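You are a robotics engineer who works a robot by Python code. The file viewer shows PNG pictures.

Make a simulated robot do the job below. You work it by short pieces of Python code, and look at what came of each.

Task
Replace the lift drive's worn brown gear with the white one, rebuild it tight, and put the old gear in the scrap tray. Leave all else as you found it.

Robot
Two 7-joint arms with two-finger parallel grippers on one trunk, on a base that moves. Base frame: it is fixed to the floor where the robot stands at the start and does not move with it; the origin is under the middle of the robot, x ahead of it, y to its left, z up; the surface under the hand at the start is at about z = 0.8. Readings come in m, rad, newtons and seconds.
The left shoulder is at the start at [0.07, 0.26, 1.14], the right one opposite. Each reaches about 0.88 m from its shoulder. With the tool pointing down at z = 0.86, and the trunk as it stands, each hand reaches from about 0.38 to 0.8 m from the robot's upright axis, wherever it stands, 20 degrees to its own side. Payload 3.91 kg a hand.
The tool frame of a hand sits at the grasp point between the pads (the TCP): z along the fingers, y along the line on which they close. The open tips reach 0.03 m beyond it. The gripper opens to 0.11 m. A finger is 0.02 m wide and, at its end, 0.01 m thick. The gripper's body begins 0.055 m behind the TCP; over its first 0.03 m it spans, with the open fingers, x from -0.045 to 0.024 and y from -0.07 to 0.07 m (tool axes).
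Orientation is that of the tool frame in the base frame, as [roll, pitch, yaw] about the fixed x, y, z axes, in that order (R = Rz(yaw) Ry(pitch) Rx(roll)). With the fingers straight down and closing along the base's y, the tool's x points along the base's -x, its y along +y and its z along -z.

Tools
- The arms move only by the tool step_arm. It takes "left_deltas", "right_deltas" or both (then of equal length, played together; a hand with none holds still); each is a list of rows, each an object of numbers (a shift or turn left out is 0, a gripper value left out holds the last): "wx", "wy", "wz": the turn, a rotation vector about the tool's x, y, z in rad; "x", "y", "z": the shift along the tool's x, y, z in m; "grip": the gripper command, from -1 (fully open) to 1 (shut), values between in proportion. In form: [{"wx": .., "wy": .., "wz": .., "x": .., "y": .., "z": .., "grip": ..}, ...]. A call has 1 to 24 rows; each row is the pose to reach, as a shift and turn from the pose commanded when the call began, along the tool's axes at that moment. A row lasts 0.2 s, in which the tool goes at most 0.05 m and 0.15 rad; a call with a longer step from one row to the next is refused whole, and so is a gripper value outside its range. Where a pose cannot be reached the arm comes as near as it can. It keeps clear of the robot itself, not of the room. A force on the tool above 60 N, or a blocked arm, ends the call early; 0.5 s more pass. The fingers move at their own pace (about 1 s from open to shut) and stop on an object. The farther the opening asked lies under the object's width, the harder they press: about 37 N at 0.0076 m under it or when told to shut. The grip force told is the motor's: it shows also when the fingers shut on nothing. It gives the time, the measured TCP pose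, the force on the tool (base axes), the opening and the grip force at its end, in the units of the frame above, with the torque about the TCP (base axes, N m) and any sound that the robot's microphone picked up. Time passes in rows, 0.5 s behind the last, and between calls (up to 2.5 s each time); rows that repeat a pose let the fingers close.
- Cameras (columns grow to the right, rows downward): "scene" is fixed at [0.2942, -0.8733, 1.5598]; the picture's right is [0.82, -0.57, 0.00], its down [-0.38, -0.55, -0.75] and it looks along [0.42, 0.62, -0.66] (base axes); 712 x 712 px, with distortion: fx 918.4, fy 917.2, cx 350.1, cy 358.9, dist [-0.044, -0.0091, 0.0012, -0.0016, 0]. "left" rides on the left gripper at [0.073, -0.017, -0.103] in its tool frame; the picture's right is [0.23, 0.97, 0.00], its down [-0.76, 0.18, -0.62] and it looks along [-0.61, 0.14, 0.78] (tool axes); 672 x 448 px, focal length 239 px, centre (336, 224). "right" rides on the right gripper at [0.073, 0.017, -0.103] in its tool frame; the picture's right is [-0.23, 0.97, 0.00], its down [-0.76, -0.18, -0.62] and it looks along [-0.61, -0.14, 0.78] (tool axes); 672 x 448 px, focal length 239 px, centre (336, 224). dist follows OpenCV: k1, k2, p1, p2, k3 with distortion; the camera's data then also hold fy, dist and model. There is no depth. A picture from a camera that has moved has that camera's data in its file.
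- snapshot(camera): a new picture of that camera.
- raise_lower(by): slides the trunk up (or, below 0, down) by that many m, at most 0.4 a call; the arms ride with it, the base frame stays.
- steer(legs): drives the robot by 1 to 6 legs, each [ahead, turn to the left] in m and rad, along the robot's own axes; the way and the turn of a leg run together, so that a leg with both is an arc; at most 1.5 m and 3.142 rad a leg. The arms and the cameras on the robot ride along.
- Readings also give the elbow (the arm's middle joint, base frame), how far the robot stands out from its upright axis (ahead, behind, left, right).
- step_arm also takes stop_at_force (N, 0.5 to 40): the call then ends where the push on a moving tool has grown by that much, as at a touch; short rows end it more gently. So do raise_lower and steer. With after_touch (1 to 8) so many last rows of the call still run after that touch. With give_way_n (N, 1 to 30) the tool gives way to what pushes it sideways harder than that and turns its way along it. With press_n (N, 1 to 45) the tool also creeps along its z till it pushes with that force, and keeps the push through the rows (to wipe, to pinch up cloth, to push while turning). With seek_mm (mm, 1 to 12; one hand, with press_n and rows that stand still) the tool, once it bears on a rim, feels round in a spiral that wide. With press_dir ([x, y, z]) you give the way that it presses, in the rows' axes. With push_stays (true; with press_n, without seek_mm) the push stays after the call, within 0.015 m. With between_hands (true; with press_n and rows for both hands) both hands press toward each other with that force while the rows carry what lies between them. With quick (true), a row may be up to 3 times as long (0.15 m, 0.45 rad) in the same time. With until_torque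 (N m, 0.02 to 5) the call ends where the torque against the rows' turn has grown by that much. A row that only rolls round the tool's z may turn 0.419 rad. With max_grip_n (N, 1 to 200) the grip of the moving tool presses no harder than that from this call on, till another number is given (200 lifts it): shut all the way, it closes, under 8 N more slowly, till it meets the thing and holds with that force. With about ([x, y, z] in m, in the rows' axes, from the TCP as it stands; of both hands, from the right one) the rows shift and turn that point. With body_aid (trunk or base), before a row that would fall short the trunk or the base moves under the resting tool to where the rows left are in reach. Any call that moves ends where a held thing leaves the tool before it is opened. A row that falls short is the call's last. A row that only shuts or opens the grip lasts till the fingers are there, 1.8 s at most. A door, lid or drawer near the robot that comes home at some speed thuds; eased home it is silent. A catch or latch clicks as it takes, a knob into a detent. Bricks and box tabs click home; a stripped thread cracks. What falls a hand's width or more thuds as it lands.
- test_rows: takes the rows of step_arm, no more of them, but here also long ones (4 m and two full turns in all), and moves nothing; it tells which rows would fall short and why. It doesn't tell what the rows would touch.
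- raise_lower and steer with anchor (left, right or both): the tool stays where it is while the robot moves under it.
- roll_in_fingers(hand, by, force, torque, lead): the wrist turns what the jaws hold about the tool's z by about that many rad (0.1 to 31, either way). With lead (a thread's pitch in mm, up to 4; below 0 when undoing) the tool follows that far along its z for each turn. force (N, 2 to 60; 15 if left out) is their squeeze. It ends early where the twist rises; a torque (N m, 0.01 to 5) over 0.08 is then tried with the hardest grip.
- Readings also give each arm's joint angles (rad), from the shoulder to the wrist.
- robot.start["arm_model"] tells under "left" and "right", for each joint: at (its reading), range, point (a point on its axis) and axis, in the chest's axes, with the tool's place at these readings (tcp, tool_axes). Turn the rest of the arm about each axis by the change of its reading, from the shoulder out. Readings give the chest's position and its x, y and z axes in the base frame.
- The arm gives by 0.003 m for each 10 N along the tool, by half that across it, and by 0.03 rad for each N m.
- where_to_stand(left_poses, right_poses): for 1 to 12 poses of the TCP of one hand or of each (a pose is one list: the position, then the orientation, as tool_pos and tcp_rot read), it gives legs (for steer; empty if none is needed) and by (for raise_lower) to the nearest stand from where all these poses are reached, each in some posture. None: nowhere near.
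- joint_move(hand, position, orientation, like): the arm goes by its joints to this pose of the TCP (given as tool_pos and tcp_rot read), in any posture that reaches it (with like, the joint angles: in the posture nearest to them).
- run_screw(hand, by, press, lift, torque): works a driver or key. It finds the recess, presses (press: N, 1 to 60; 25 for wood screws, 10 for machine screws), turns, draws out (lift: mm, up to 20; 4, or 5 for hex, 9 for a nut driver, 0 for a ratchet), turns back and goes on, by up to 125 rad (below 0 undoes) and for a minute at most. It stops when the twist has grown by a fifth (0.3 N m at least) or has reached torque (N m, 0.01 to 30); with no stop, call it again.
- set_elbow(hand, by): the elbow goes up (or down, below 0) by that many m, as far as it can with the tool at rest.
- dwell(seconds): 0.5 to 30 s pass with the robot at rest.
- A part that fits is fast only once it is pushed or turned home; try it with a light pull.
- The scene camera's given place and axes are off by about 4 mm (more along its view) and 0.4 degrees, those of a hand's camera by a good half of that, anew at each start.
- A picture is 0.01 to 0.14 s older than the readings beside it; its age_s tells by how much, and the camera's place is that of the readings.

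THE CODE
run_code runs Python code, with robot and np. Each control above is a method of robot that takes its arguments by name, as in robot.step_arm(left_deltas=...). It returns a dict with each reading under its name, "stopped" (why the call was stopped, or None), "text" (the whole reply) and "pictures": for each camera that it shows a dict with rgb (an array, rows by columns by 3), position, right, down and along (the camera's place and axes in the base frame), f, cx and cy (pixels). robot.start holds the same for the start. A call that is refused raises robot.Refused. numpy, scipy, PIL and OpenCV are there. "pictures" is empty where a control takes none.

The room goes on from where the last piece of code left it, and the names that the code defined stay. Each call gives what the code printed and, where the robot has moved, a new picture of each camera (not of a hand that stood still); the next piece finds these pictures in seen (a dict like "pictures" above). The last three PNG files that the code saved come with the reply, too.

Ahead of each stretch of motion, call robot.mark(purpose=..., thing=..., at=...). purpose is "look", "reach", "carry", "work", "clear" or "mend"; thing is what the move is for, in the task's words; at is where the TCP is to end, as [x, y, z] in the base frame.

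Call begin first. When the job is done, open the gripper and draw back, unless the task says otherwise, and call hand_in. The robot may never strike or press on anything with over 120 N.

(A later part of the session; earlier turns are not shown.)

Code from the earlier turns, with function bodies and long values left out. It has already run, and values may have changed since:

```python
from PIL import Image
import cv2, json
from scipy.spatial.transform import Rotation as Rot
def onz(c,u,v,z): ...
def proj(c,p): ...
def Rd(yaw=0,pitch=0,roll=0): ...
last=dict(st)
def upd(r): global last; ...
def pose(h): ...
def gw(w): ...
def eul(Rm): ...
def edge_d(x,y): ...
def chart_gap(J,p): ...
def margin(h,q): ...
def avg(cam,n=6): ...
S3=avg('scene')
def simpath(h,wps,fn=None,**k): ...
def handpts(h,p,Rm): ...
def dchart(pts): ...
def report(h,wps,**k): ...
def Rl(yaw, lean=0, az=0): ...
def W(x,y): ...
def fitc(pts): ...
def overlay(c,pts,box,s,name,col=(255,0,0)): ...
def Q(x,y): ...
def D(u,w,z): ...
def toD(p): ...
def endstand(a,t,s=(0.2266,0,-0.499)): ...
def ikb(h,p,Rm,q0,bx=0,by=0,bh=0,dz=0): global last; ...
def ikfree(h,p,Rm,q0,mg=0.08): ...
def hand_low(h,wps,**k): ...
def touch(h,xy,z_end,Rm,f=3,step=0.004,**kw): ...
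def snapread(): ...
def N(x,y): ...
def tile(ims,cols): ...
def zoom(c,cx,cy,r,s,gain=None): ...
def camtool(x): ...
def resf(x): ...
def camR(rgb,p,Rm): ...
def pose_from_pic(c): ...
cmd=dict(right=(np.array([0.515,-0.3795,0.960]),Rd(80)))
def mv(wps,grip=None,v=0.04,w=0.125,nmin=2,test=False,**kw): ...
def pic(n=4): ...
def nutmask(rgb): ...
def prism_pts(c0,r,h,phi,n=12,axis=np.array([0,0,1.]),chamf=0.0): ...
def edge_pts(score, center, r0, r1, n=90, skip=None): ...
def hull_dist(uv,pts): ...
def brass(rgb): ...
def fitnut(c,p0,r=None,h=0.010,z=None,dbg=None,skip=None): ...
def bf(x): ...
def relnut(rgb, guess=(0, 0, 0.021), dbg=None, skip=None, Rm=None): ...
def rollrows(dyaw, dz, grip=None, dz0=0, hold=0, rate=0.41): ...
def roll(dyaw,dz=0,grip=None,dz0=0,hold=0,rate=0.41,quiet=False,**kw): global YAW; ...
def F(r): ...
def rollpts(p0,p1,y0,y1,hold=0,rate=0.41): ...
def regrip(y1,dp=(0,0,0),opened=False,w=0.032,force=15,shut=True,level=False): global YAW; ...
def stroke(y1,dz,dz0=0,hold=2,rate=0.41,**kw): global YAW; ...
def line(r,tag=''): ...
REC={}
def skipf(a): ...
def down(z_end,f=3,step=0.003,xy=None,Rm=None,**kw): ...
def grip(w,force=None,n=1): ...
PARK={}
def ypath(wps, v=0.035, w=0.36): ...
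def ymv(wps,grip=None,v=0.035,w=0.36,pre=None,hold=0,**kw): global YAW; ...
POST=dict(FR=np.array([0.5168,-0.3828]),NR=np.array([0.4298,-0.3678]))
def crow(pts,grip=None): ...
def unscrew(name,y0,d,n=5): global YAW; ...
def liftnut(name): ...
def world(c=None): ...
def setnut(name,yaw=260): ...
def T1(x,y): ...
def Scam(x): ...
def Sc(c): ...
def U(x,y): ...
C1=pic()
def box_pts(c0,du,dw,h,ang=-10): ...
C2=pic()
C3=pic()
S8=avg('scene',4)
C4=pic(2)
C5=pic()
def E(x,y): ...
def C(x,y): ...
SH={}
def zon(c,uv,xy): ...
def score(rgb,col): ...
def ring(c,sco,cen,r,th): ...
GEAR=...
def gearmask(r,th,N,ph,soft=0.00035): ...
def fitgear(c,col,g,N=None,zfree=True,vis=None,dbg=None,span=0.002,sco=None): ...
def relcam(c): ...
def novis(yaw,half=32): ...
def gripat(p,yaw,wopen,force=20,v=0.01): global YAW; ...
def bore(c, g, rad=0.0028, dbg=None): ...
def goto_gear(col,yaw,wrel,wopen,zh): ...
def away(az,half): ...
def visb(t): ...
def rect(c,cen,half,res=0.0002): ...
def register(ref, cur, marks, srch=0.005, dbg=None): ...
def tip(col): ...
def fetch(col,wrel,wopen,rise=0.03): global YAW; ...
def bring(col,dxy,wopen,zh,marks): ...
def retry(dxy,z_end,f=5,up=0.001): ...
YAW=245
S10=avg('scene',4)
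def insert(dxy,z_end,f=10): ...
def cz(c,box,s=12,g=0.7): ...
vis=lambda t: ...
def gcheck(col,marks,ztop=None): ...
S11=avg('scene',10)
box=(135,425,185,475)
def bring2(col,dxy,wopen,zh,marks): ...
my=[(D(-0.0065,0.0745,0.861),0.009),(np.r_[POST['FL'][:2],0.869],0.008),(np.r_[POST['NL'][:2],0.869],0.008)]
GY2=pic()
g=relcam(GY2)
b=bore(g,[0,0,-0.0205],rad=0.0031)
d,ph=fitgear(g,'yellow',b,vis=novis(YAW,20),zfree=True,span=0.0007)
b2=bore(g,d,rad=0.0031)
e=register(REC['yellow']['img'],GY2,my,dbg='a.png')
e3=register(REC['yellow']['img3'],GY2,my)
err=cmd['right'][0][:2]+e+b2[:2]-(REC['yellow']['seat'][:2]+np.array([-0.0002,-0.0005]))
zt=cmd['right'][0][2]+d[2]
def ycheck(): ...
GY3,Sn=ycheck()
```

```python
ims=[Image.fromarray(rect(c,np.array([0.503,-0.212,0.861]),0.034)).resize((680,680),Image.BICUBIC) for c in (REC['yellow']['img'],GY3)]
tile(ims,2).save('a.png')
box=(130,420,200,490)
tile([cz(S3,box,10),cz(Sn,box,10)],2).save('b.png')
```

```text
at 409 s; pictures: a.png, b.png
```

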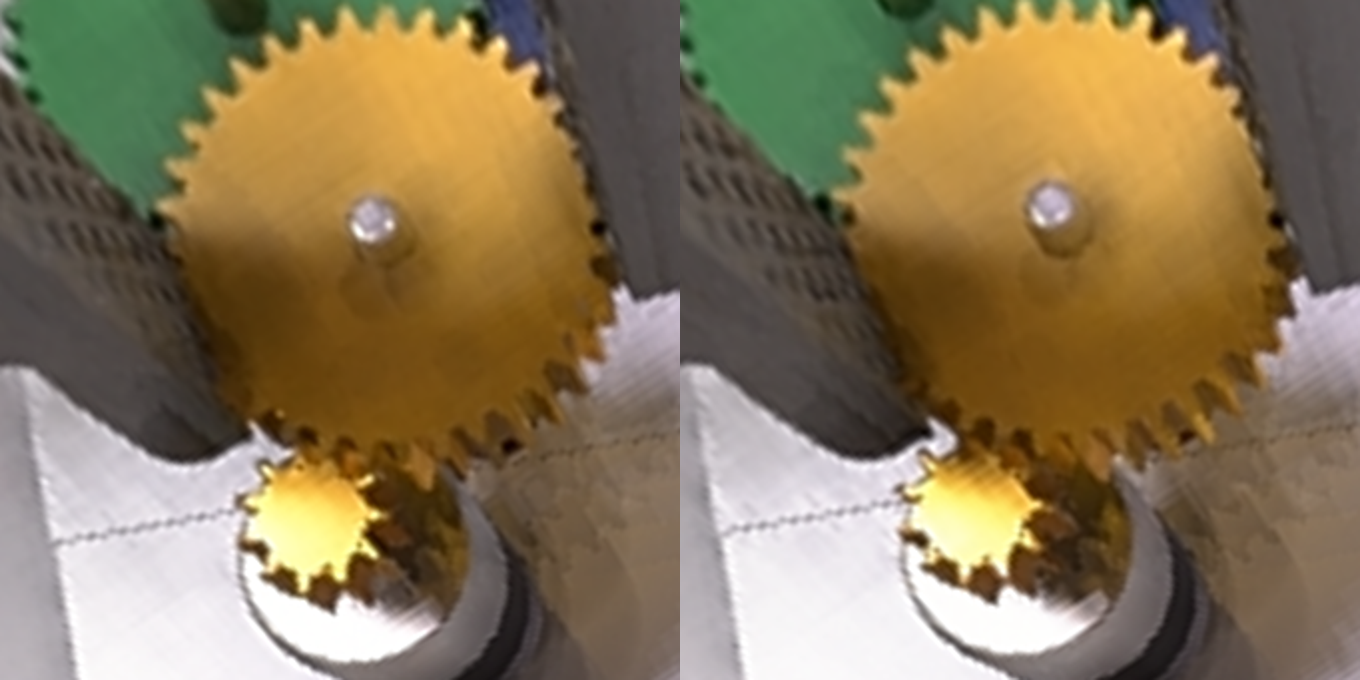

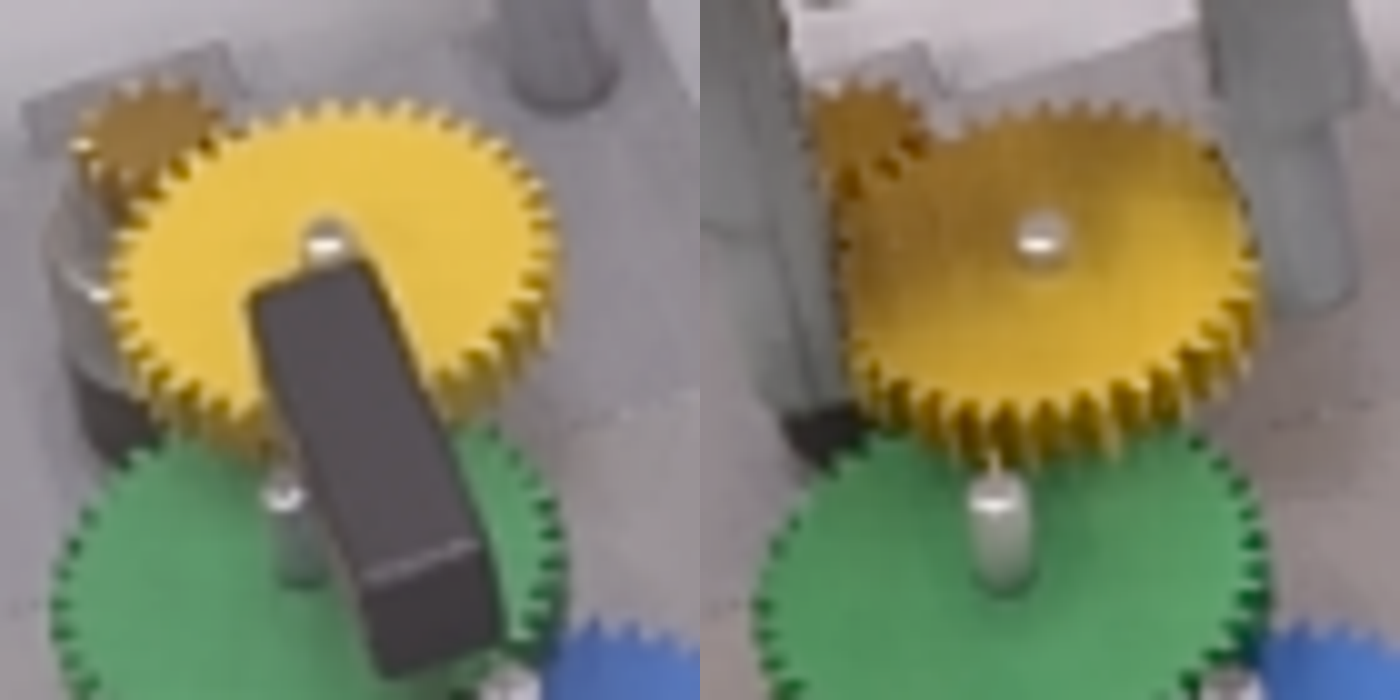

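```python
print({k:(v if not isinstance(v,dict) else 'img') for k,v in REC['cover'].items()})
tile([Image.fromarray(c['rgb']) for c in (C1,C2,C3,C4,C5)],2).save('a.png')
for c in (C1,C2,C3,C4,C5): print(c['position'])
```

```text
{'seat': array([ 0.4922, -0.2689,  0.907 ]), 'world': array([ 0.4915, -0.27  ,  0.9064]), 'img': 'img', 'park': array([ 0.602 , -0.3949,  0.8386])}
[ 0.5192 -0.2001  1.0093]
[ 0.5192 -0.2001  1.0093]
[ 0.5192 -0.2001  1.0373]
[ 0.629  -0.3261  0.9603]
[ 0.629  -0.3261  0.9403]
at 409 s; pictures: a.png
```

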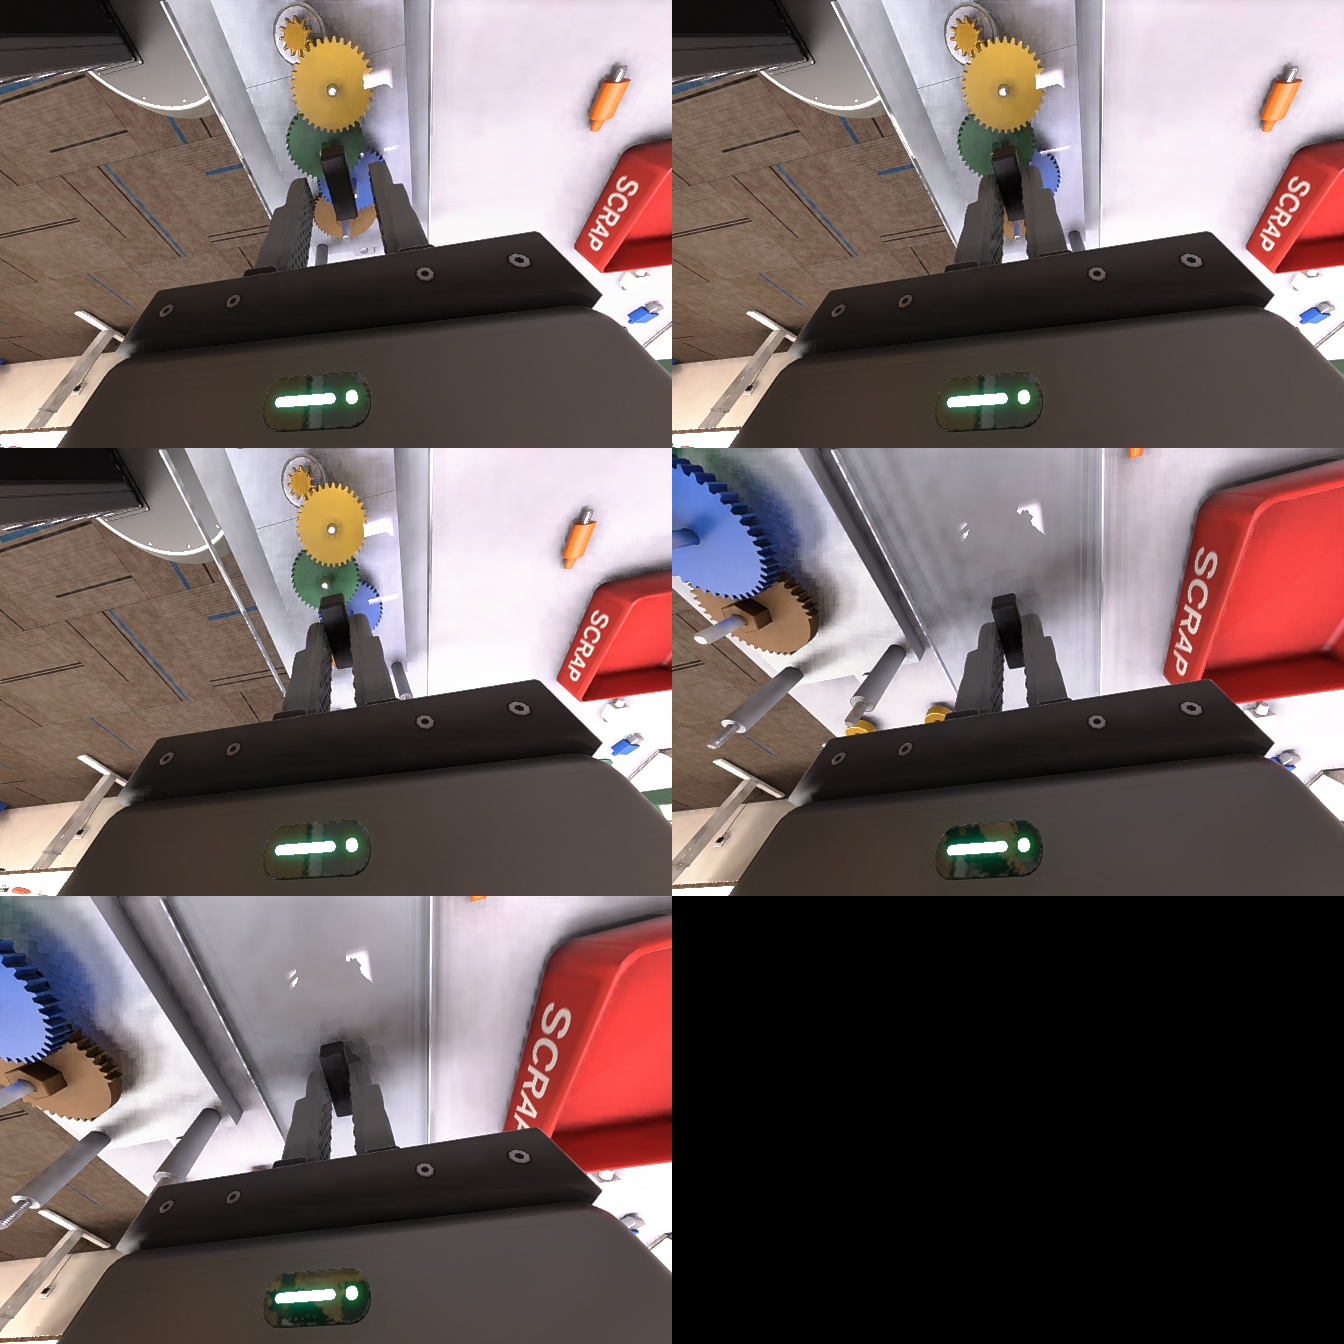

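```python
p=cmd['right'][0].copy();y0=YAW
q=REC['cover']['park'];yaw=260
p1=p+[-0.0012,0.0005,0]
robot.mark(purpose='work',thing='yellow gear',at=[float(a) for a in p1])
r=upd(robot.step_arm(right_deltas=crow([(p1,cmd['right'][1],0)]*2)));line(r,'nudge');cmd['right']=(p1,cmd['right'][1]);p=p1
robot.mark(purpose='reach',thing='cover',at=[float(a) for a in q])
dv=q[:2]-p[:2];dv/=np.linalg.norm(dv)
pts=ypath([(np.r_[p[:2],0.905],y0),(np.r_[p[:2]+0.015*dv,0.927],y0+0.15*(yaw-y0)),(np.r_[q[:2]-0.025*dv,0.922],y0+0.9*(yaw-y0)),([q[0],q[1],0.89],yaw),([q[0],q[1],0.8586],yaw)],0.033,0.125);pts+=[pts[-1]]
rows=crow(pts)
for k,w in enumerate(rows): w['grip']=gw(0.052) if k<4 else gw(0.034)
print(robot.test_rows(right_deltas=rows)['text'])
r=upd(robot.step_arm(right_deltas=[dict(grip=gw(0.052))]+rows));line(r,'mv');assert r['stopped'] is None
cmd['right']=pts[-1][:2];YAW=yaw
C6=pic();S12=avg('scene',10)
box=(130,420,230,580)
tile([cz(S3,box,5),cz(S12,box,5)],2).save('a.png')
```

```text
nudge t 409.3 stop None p [ 0.5068 -0.2199  0.8819] lean [ 0.0062 -0.0023] F [0.3 0.4 0.3] Mz 0.04 w 0.0413 q7 -1.377
every row is in reach
mv t 412.3 stop None p [ 0.6025 -0.3955  0.8583] lean [0.0019 0.0017] F [-0.6  1.3  0.6] Mz -0.01 w 0.0344 q7 -2.267
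   pic pose-cmd mm [-0.6647 -0.6975  0.0788]
at 412 s; pictures: scene, right, a.png
```

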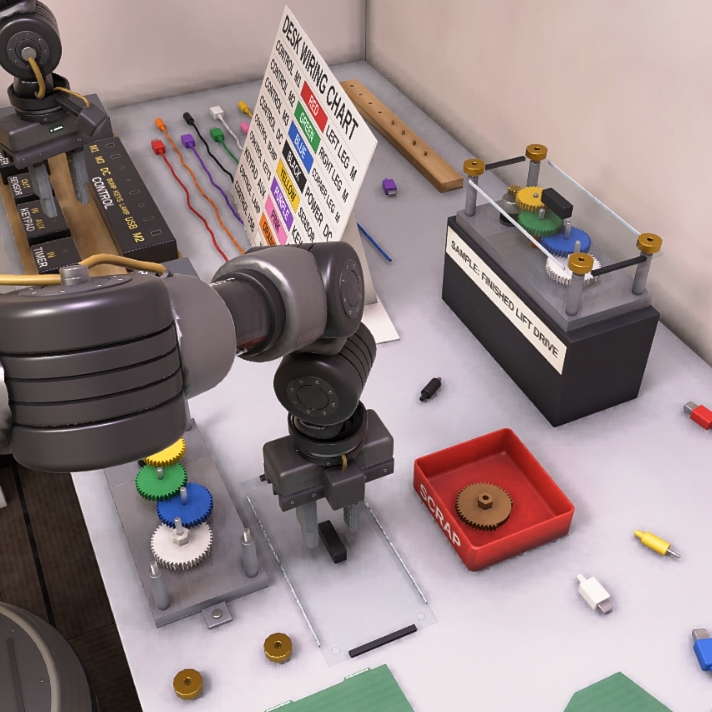

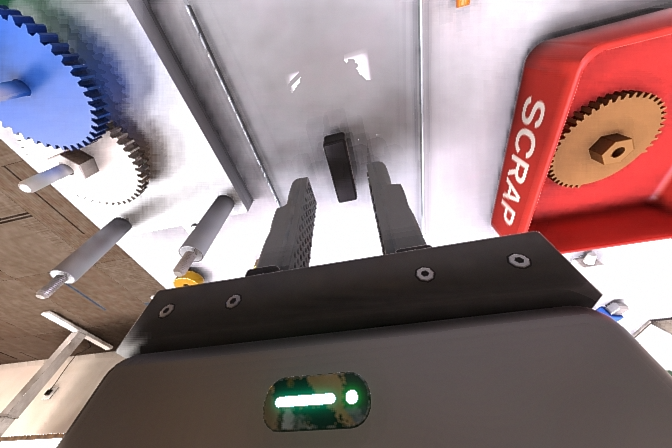

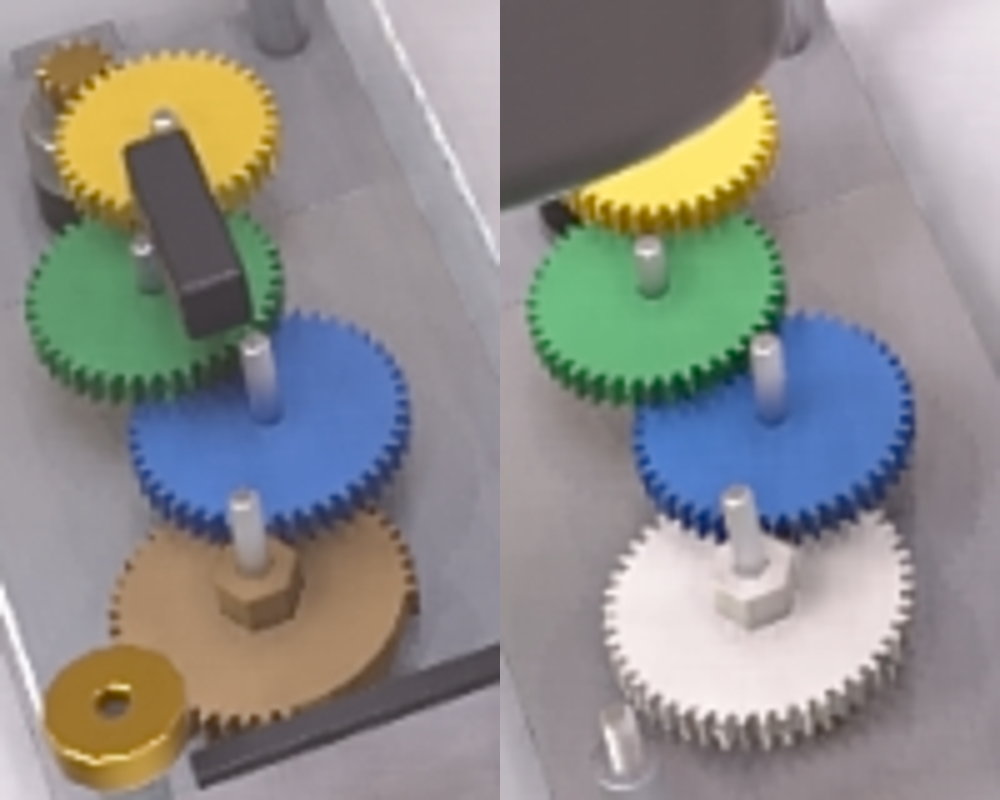

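```python
q=REC['cover']['park']
for zt in (0.820,0.822,0.824):
    e=register(C5,C6,[(np.r_[q[:2]+Rot.from_euler('z',80,degrees=True).apply([0.016,0,0])[:2],zt],0.007),(np.r_[q[:2]+Rot.from_euler('z',80,degrees=True).apply([-0.016,0,0])[:2],zt],0.007)],dbg='a.png')
tile([zoom(c,338,175,55,6,None) for c in (C1,C5,C6)],3).save('b.png')
```

```text
mark [ 0.13  -0.089  0.82 ] hand off mm [-1.2  0.4] ncc 0.90
   mark [ 0.13  -0.121  0.82 ] hand off mm [-1.2 -0. ] ncc 0.85
   mark [ 0.13  -0.089  0.822] hand off mm [-1.2  0.4] ncc 0.89
   mark [ 0.13  -0.121  0.822] hand off mm [-1.   0.2] ncc 0.83
   mark [ 0.13  -0.089  0.824] hand off mm [-1.4 -0.6] ncc 0.88
   mark [ 0.13  -0.121  0.824] hand off mm [-1.   0.4] ncc 0.81
at 412 s; pictures: a.png, b.png
```

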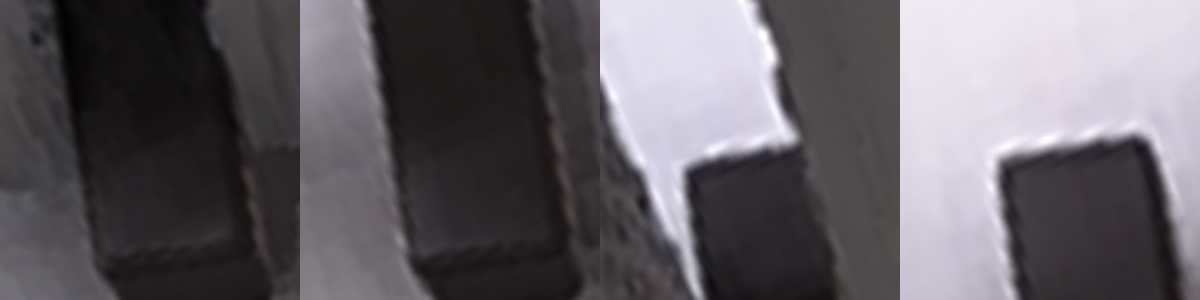

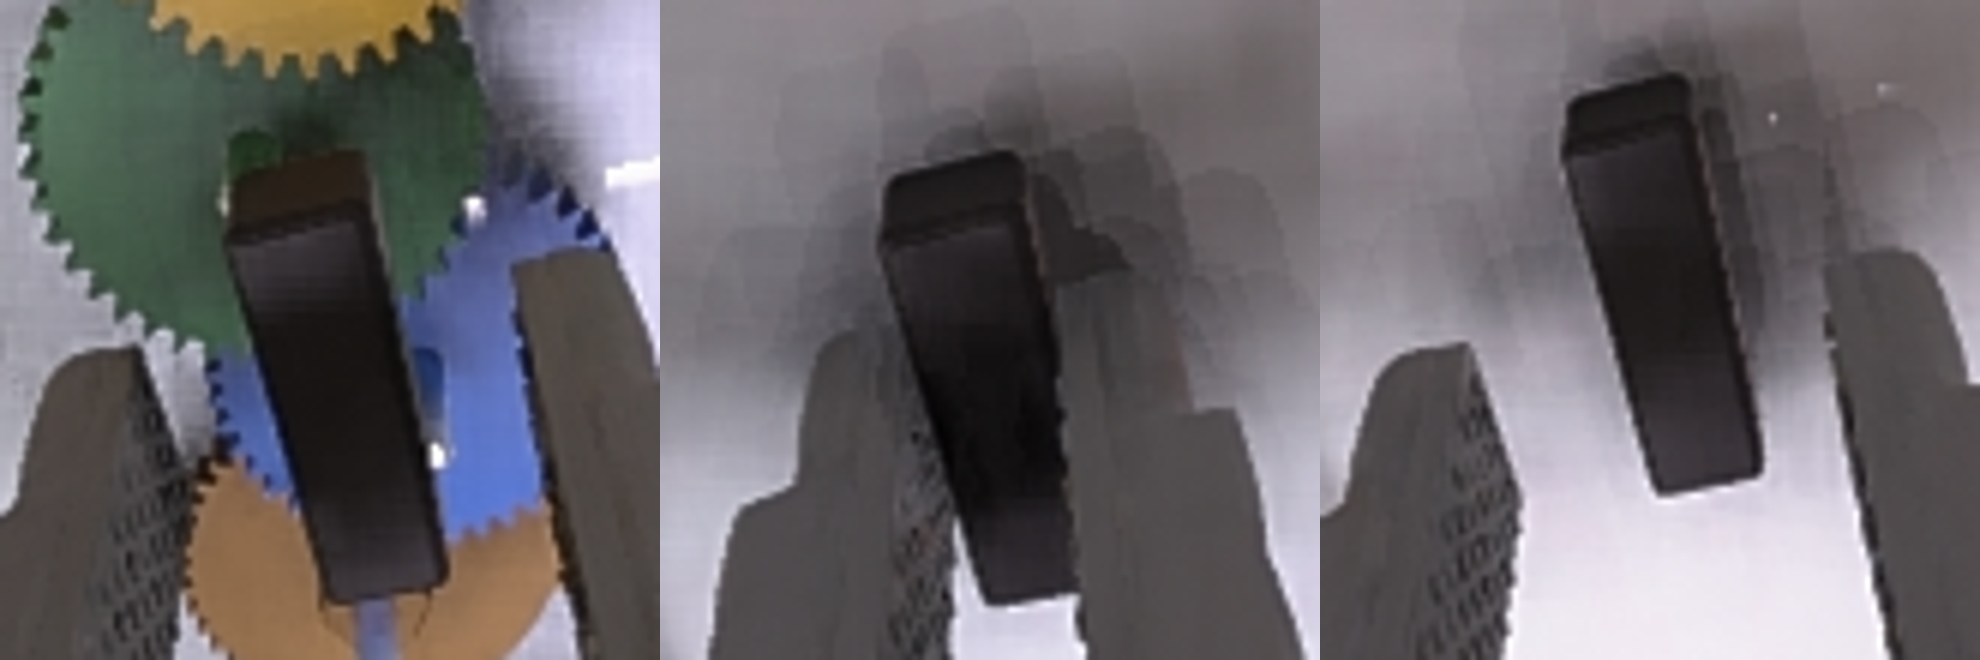

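```python
q=REC['cover']['park'];seat=REC['cover']['seat']
r=gripat(q+[0.0006,0,0],260,0.034,force=30)
C7=pic()
robot.mark(purpose='carry',thing='cover',at=[float(a) for a in seat])
p=cmd['right'][0];dv=seat[:2]-p[:2];dv/=np.linalg.norm(dv)
r=ymv([(p+[0,0,0.02],260),(np.r_[p[:2],0.935],260),(np.r_[p[:2]+0.015*dv,0.95],260),(np.r_[seat[:2]-0.012*dv,0.95],260),(np.r_[seat[:2],0.943],260)],v=0.028,w=0.125)
r=ymv([(np.r_[seat[:2],0.929],260)],v=0.005,hold=1)
C8=pic();S13=avg('scene',10)
tile([zoom(c,338,175,55,6,None) for c in (C2,C7,C8)],3).save('b.png')
Image.fromarray(S13['rgb']).crop((60,360,320,640)).resize((1040,1120),Image.BICUBIC).save('a.png')
```

```text
grip t 414.6 stop None p [ 0.6026 -0.394   0.8384] lean [ 0.0006 -0.0001] F [0.14 0.13 0.14] Mz -0.04 w 0.0135 q7 -2.272
   gf 30.4
   pic pose-cmd mm [ 0.8629 -0.2803 -0.2353]
mv t 417.3 stop None p [ 0.4919 -0.2675  0.943 ] lean [ 0.0016 -0.0003] F [-0.2 -0.3 -1.2] Mz 0.0 w 0.0134 q7 -1.627
   read-cmd mm [-0.325  1.4    0.   ]
mv t 418.4 stop None p [ 0.4927 -0.2675  0.9298] lean [ 0.0016 -0.0003] F [-0.5 -0.6 -2. ] Mz -0.02 w 0.0134 q7 -1.632
   read-cmd mm [0.475 1.4   0.8  ]
   pic pose-cmd mm [ 0.936  -0.2249 -0.5816]
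at 418 s; pictures: scene, right, b.png, a.png
```

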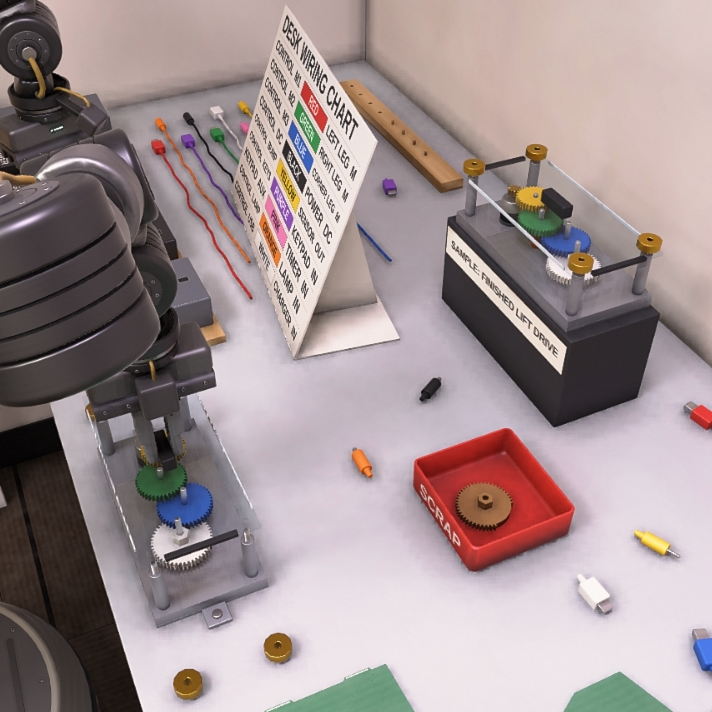

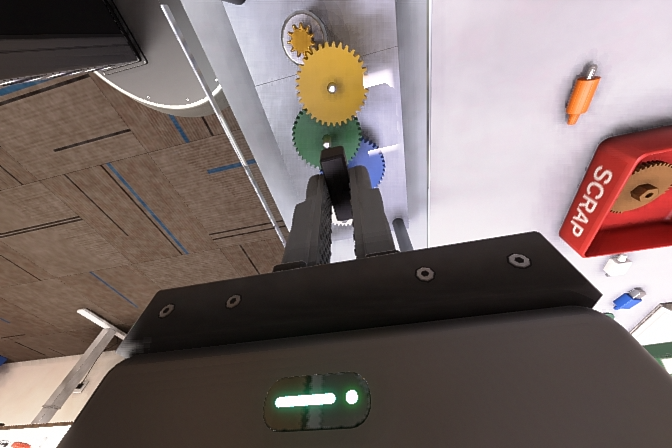

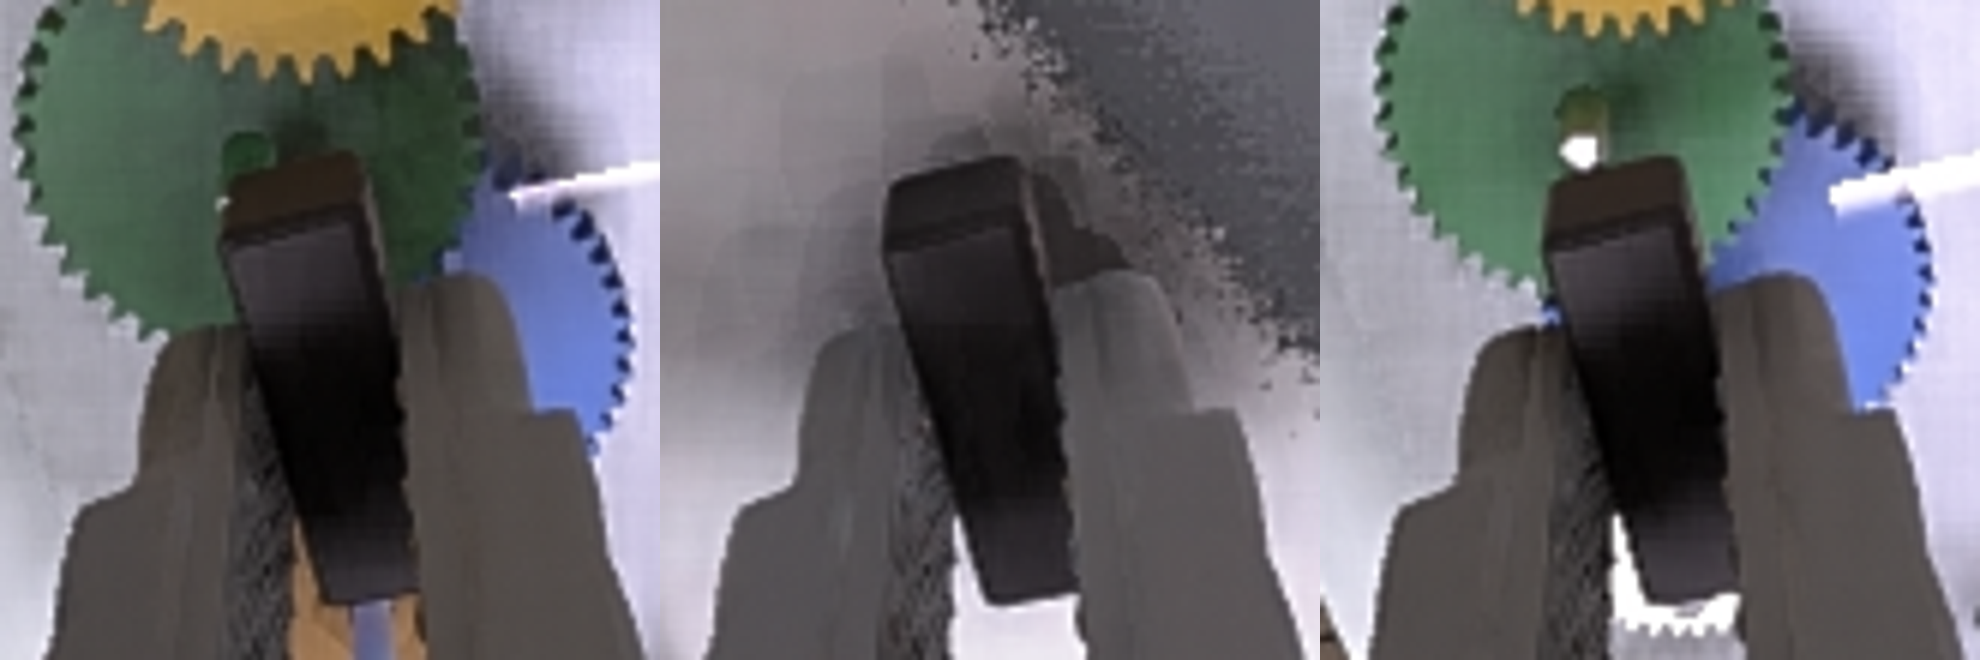

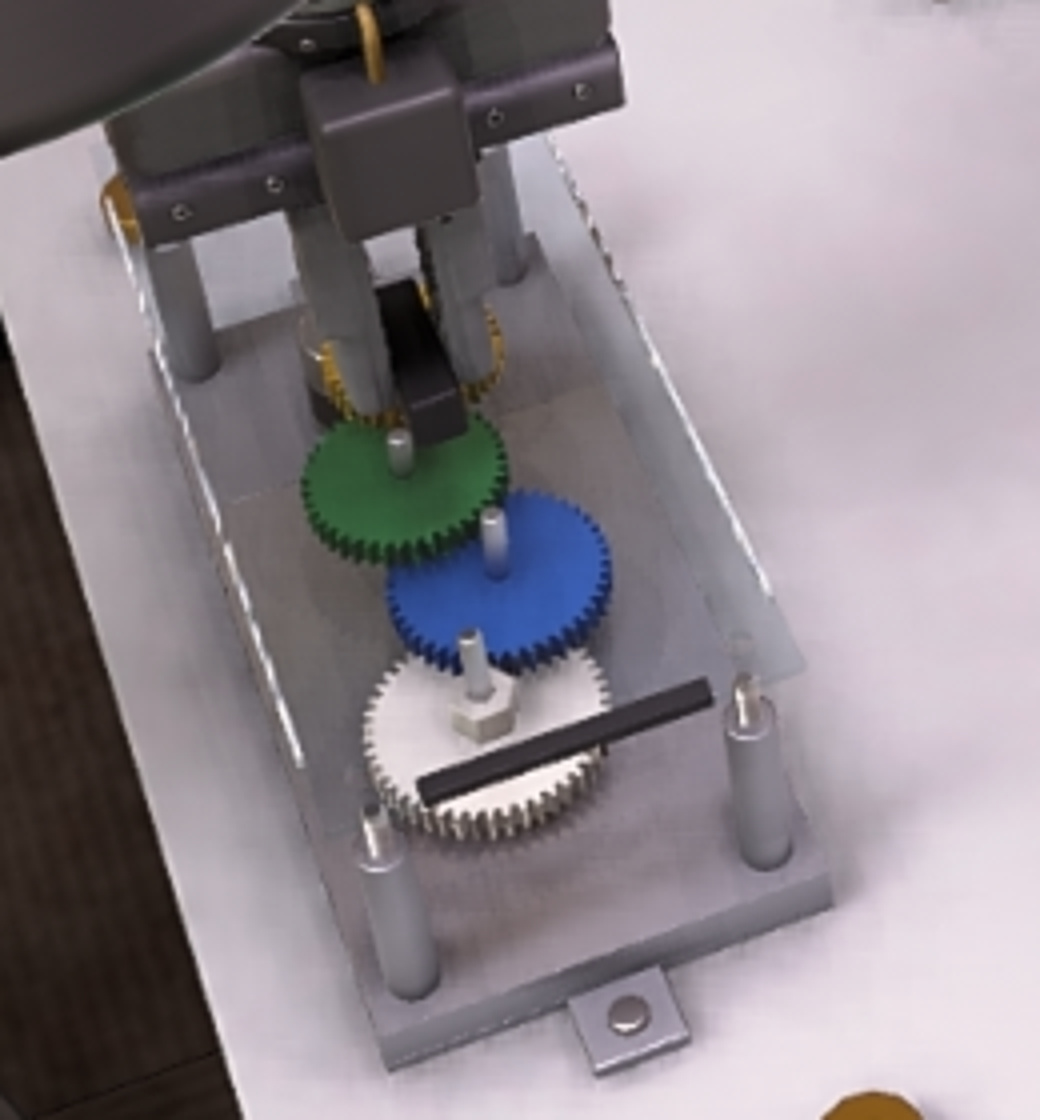

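```python
mc=[(D(-0.0065,0.0745,0.861),0.006),(D(-0.0065,0.0745,0.848),0.011),(onz(C8,590,72,0.804),0.012)]
print('vs seated');register(C2,C8,mc);print('vs lifted');register(C3,C8,mc,dbg='a.png')
# black strip on the cover in the scene picture: now, lifted earlier, and seated
def strip(c,z):
    cen=D(0,-0.108,z);return rect(Sc(c),cen,0.06,res=0.0002)
for z0 in (0.8755,):
    ims=[strip(S3,z0),strip(S8,z0+0.028),strip(S13,z0+0.0225)]
    tile([Image.fromarray(i) for i in ims],3).save('b.png')
    for k in (0,1):
        a=ims[k];t=a[230:370,130:470]
        m=cv2.matchTemplate(np.minimum(ims[2].astype(np.float32).mean(2),90),np.minimum(t.astype(np.float32).mean(2),90),cv2.TM_CCOEFF_NORMED);j,i=np.unravel_index(m.argmax(),m.shape);print('cover off mm',(i-130)*0.2,(j-230)*0.2,m.max())
```

```text
vs seated
   mark [-0.006  0.074  0.861] hand off mm [0.4 1.8] ncc 0.84
   mark [-0.006  0.074  0.848] hand off mm [0.2 2.2] ncc 0.89
   mark [0.208 0.002 0.804] hand off mm [2.  0.2] ncc 0.96
vs lifted
   mark [-0.006  0.074  0.861] hand off mm [0.6 2.6] ncc 0.83
   mark [-0.006  0.074  0.848] hand off mm [0.6 2.8] ncc 0.88
   mark [0.208 0.002 0.804] hand off mm [1.2 1.4] ncc 0.98
cover off mm 22.8 -3.6 0.59669
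cover off mm 2.2 4.0 0.63600206
at 418 s; pictures: a.png, b.png
```

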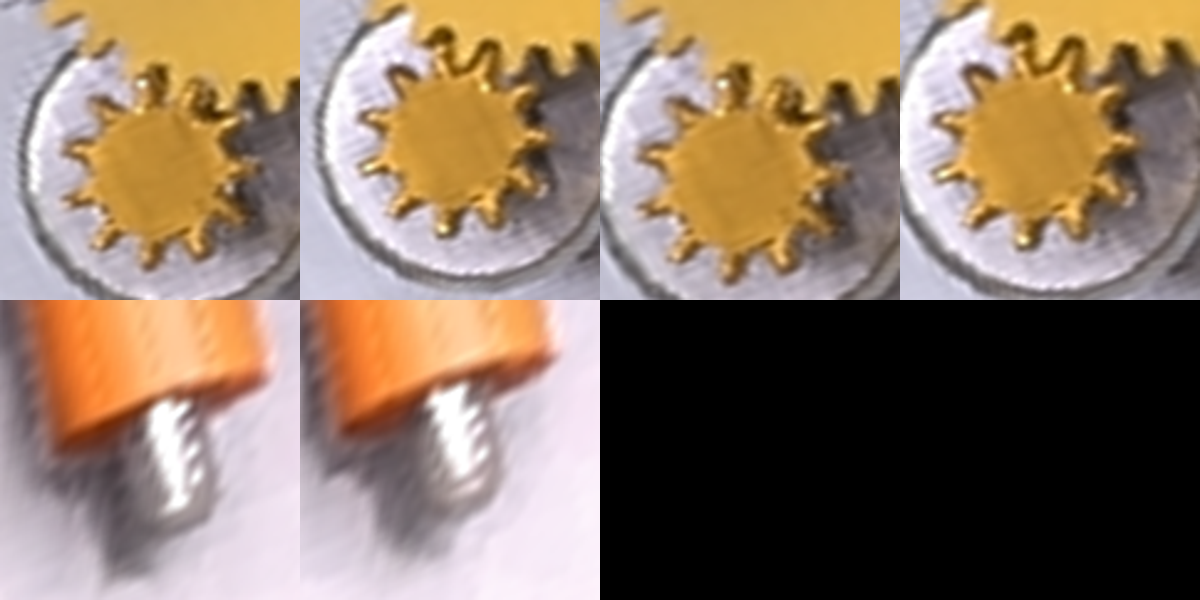

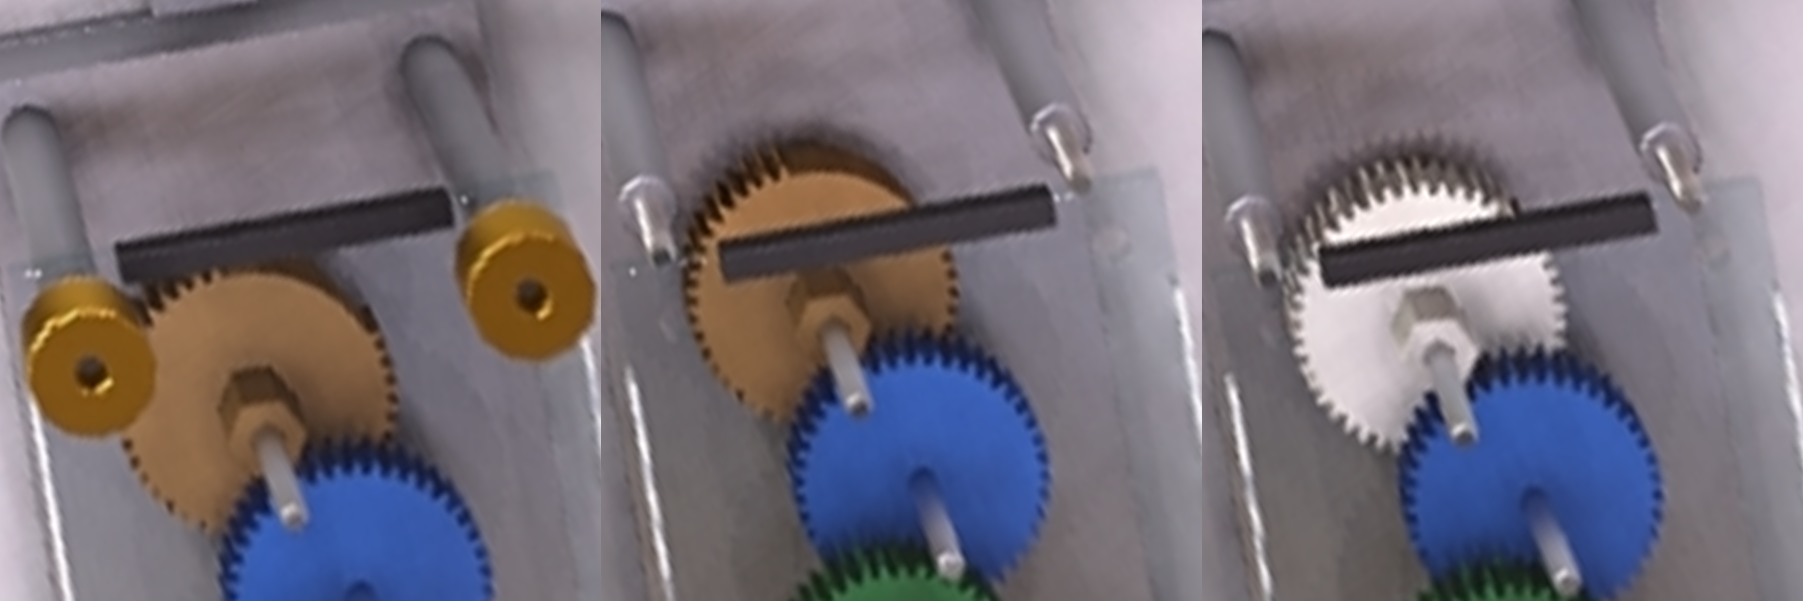

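```python
robot.mark(purpose='carry',thing='cover',at=[0.4917,-0.2700,0.9065])
p,R1=cmd['right'];xy=p[:2]+[-0.0003,-0.0012]
pts=[(np.r_[xy,z],R1,0) for z in (0.928,0.926,0.924,0.922,0.920,0.917,0.914,0.911,0.908,0.905,0.902)]
r=upd(robot.step_arm(right_deltas=crow(pts),stop_at_force=8));line(r,'down')
cmd['right']=(np.r_[xy,0.902 if r['stopped'] is None else pose('right')[0][2]],R1)
C9=pic();S14=avg('scene',10)
print('vs seated');register(C2,C9,mc)
dz=cmd['right'][0][2]-0.9065
tile([Image.fromarray(i) for i in (strip(S3,0.8755),strip(S14,0.8755+dz))],2).save('b.png')
Image.fromarray(S14['rgb']).crop((60,360,320,640)).resize((1040,1120),Image.BICUBIC).save('a.png')
```

```text
down t 421.3 stop stopped in row 11 (right hand): the force on the tool changed by as much as was asked; the commanded pose now lies on the row's line, as far along as the tool got p [ 0.4919 -0.2693  0.9084] lean [ 0.0016 -0.0003] F [ 0.  -0.3  1.5] Mz 0.0 w 0.0134 q7 -1.642
   pic pose-cmd mm [ 0.6608 -1.1001 -0.9949]
vs seated
   mark [-0.006  0.074  0.861] hand off mm [0.2 1.8] ncc 0.88
   mark [-0.006  0.074  0.848] hand off mm [0.2 2. ] ncc 0.90
   mark [0.208 0.002 0.804] hand off mm [-0.   1.4] ncc 0.98
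at 421 s; pictures: scene, right, b.png, a.png
```

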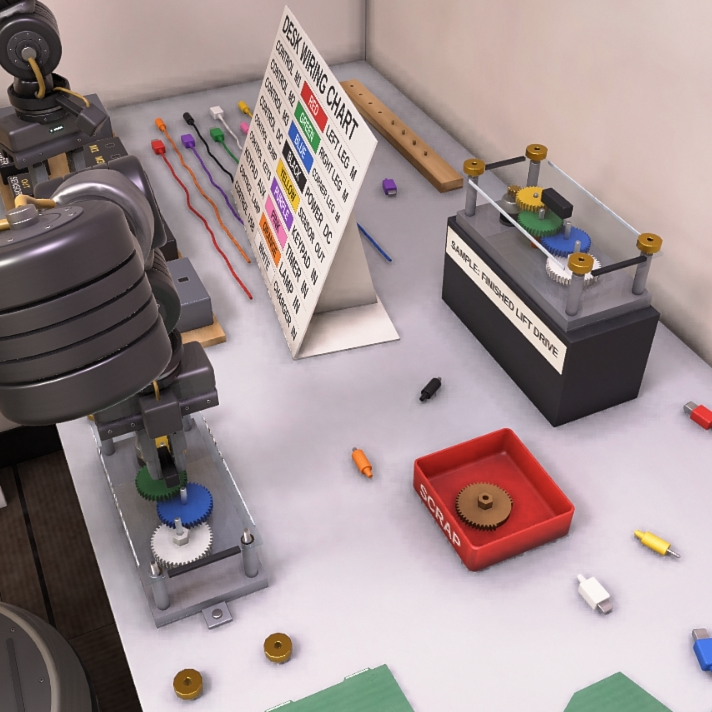

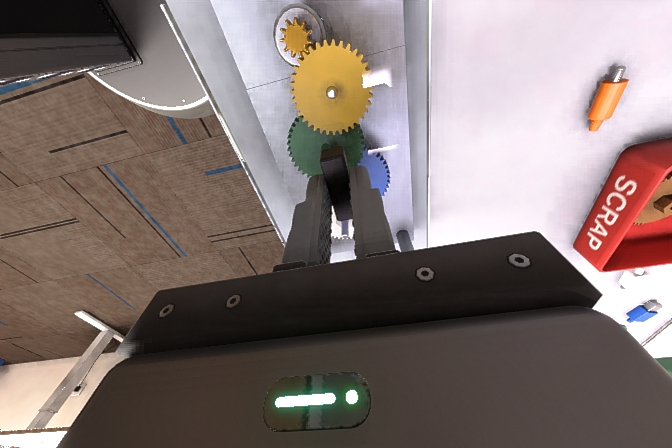

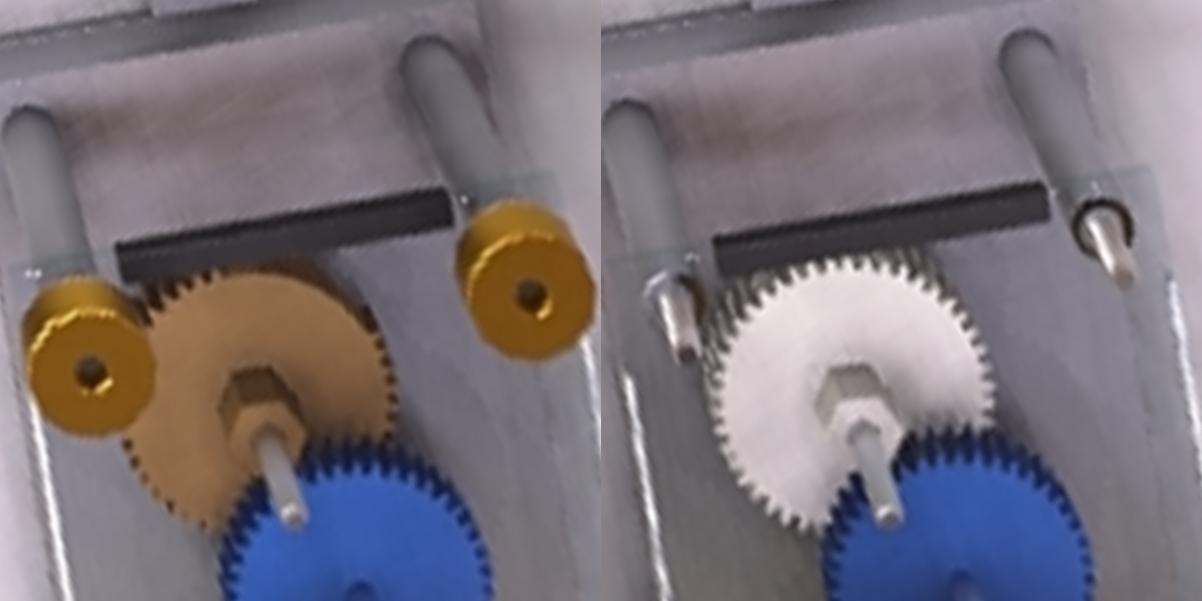

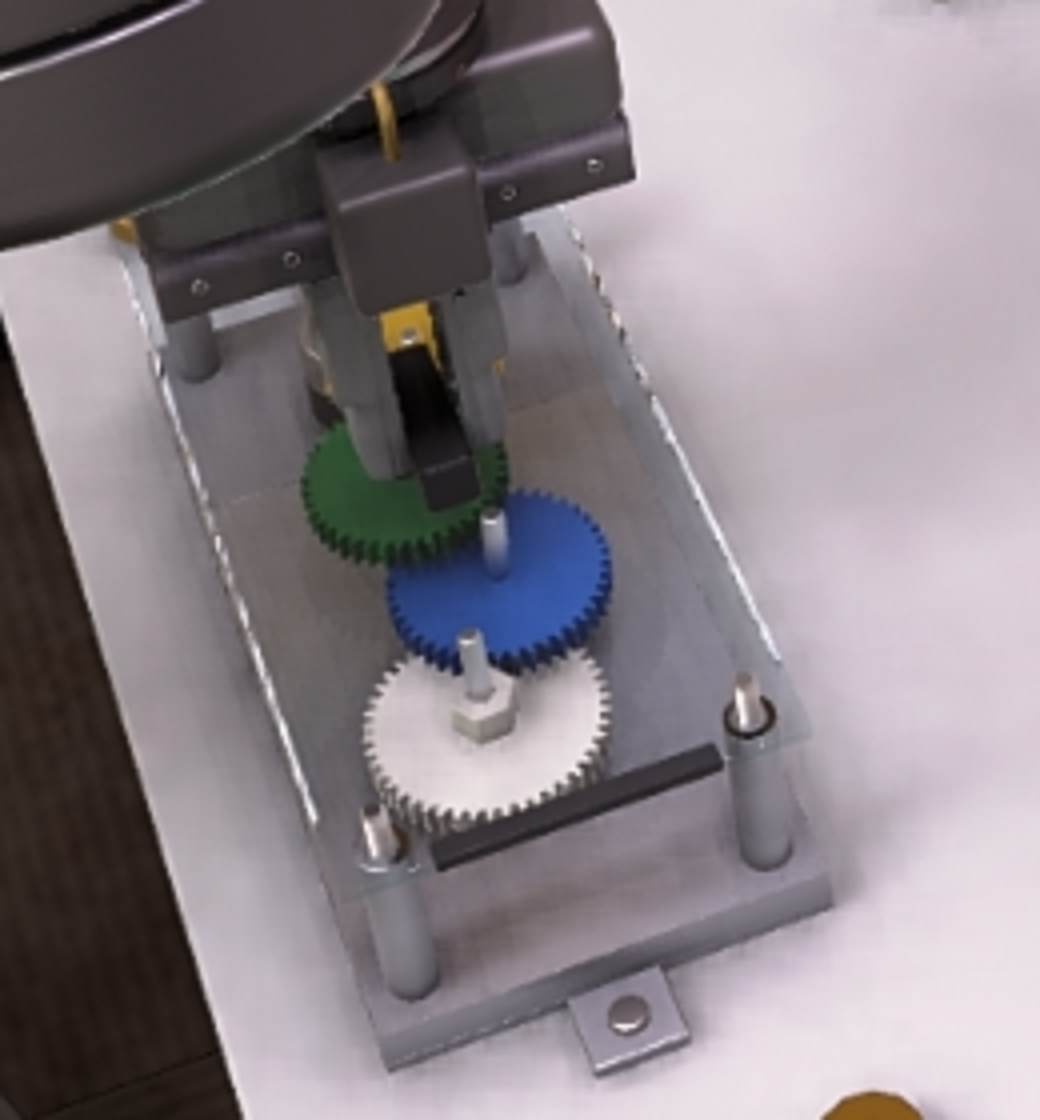

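```python
print(POST,PARK)
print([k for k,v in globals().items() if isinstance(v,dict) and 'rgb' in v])
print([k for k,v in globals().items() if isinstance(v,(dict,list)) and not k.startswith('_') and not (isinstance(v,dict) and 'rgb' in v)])
print(last['right_joint angles'])
def rtest(nm,ya,yb,ypick):
    P=POST[nm][:2];Q=PARK[nm][:2];p=cmd['right'][0]
    pts=[(np.r_[p[:2],0.945],Rd(YAW),0),(np.r_[Q,0.94],Rd(ypick),0),(np.r_[Q,0.835],Rd(ypick),0),(np.r_[Q,0.93],Rd(ypick),0),(np.r_[P,0.94],Rd(ya),0),(np.r_[P,0.91],Rd(ya),0)]
    pts+=[(np.r_[P,0.907],Rd(y),0) for y in np.linspace(ya,yb,8)[1:]]
    t=robot.test_rows(right_deltas=crow(pts))['text'];print(nm,ya,yb,ypick,t[:400])
for nm,ya,yb,yp in [('FR',290,-10,260),('FR',300,0,290),('FR',310,10,290),('NR',290,-10,260),('NR',300,0,290),('NR',320,20,290),('NL',335,35,290),('FL',320,20,290)]:
    rtest(nm,ya,yb,yp)
```

```text
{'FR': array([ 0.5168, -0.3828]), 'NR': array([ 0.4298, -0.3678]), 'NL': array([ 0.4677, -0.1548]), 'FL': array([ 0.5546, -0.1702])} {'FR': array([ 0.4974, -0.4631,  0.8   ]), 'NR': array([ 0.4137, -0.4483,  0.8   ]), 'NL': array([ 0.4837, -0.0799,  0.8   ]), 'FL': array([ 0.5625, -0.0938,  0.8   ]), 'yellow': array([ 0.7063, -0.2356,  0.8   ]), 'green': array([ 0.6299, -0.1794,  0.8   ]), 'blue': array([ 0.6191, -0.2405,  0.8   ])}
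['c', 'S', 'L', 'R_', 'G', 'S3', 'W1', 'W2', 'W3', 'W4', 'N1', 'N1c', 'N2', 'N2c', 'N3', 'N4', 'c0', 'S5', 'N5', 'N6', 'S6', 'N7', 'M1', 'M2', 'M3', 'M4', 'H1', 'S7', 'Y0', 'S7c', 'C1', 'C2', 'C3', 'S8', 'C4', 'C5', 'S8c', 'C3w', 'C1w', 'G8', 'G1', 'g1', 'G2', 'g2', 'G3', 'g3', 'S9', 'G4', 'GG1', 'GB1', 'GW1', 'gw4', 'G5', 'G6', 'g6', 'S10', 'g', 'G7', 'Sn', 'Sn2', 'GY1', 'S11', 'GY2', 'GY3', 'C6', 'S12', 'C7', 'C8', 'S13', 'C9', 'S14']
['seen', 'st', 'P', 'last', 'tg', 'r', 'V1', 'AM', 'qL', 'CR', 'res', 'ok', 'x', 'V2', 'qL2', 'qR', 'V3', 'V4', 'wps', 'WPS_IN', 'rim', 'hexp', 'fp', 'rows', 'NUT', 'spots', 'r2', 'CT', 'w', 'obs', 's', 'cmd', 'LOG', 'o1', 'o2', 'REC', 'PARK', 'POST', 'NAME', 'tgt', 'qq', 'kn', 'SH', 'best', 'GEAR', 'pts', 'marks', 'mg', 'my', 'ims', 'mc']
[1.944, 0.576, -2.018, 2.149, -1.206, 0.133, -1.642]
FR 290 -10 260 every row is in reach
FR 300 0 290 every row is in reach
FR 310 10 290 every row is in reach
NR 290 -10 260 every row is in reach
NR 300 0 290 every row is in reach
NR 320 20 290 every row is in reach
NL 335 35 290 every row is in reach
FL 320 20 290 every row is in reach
at 421 s; pictures: scene
```

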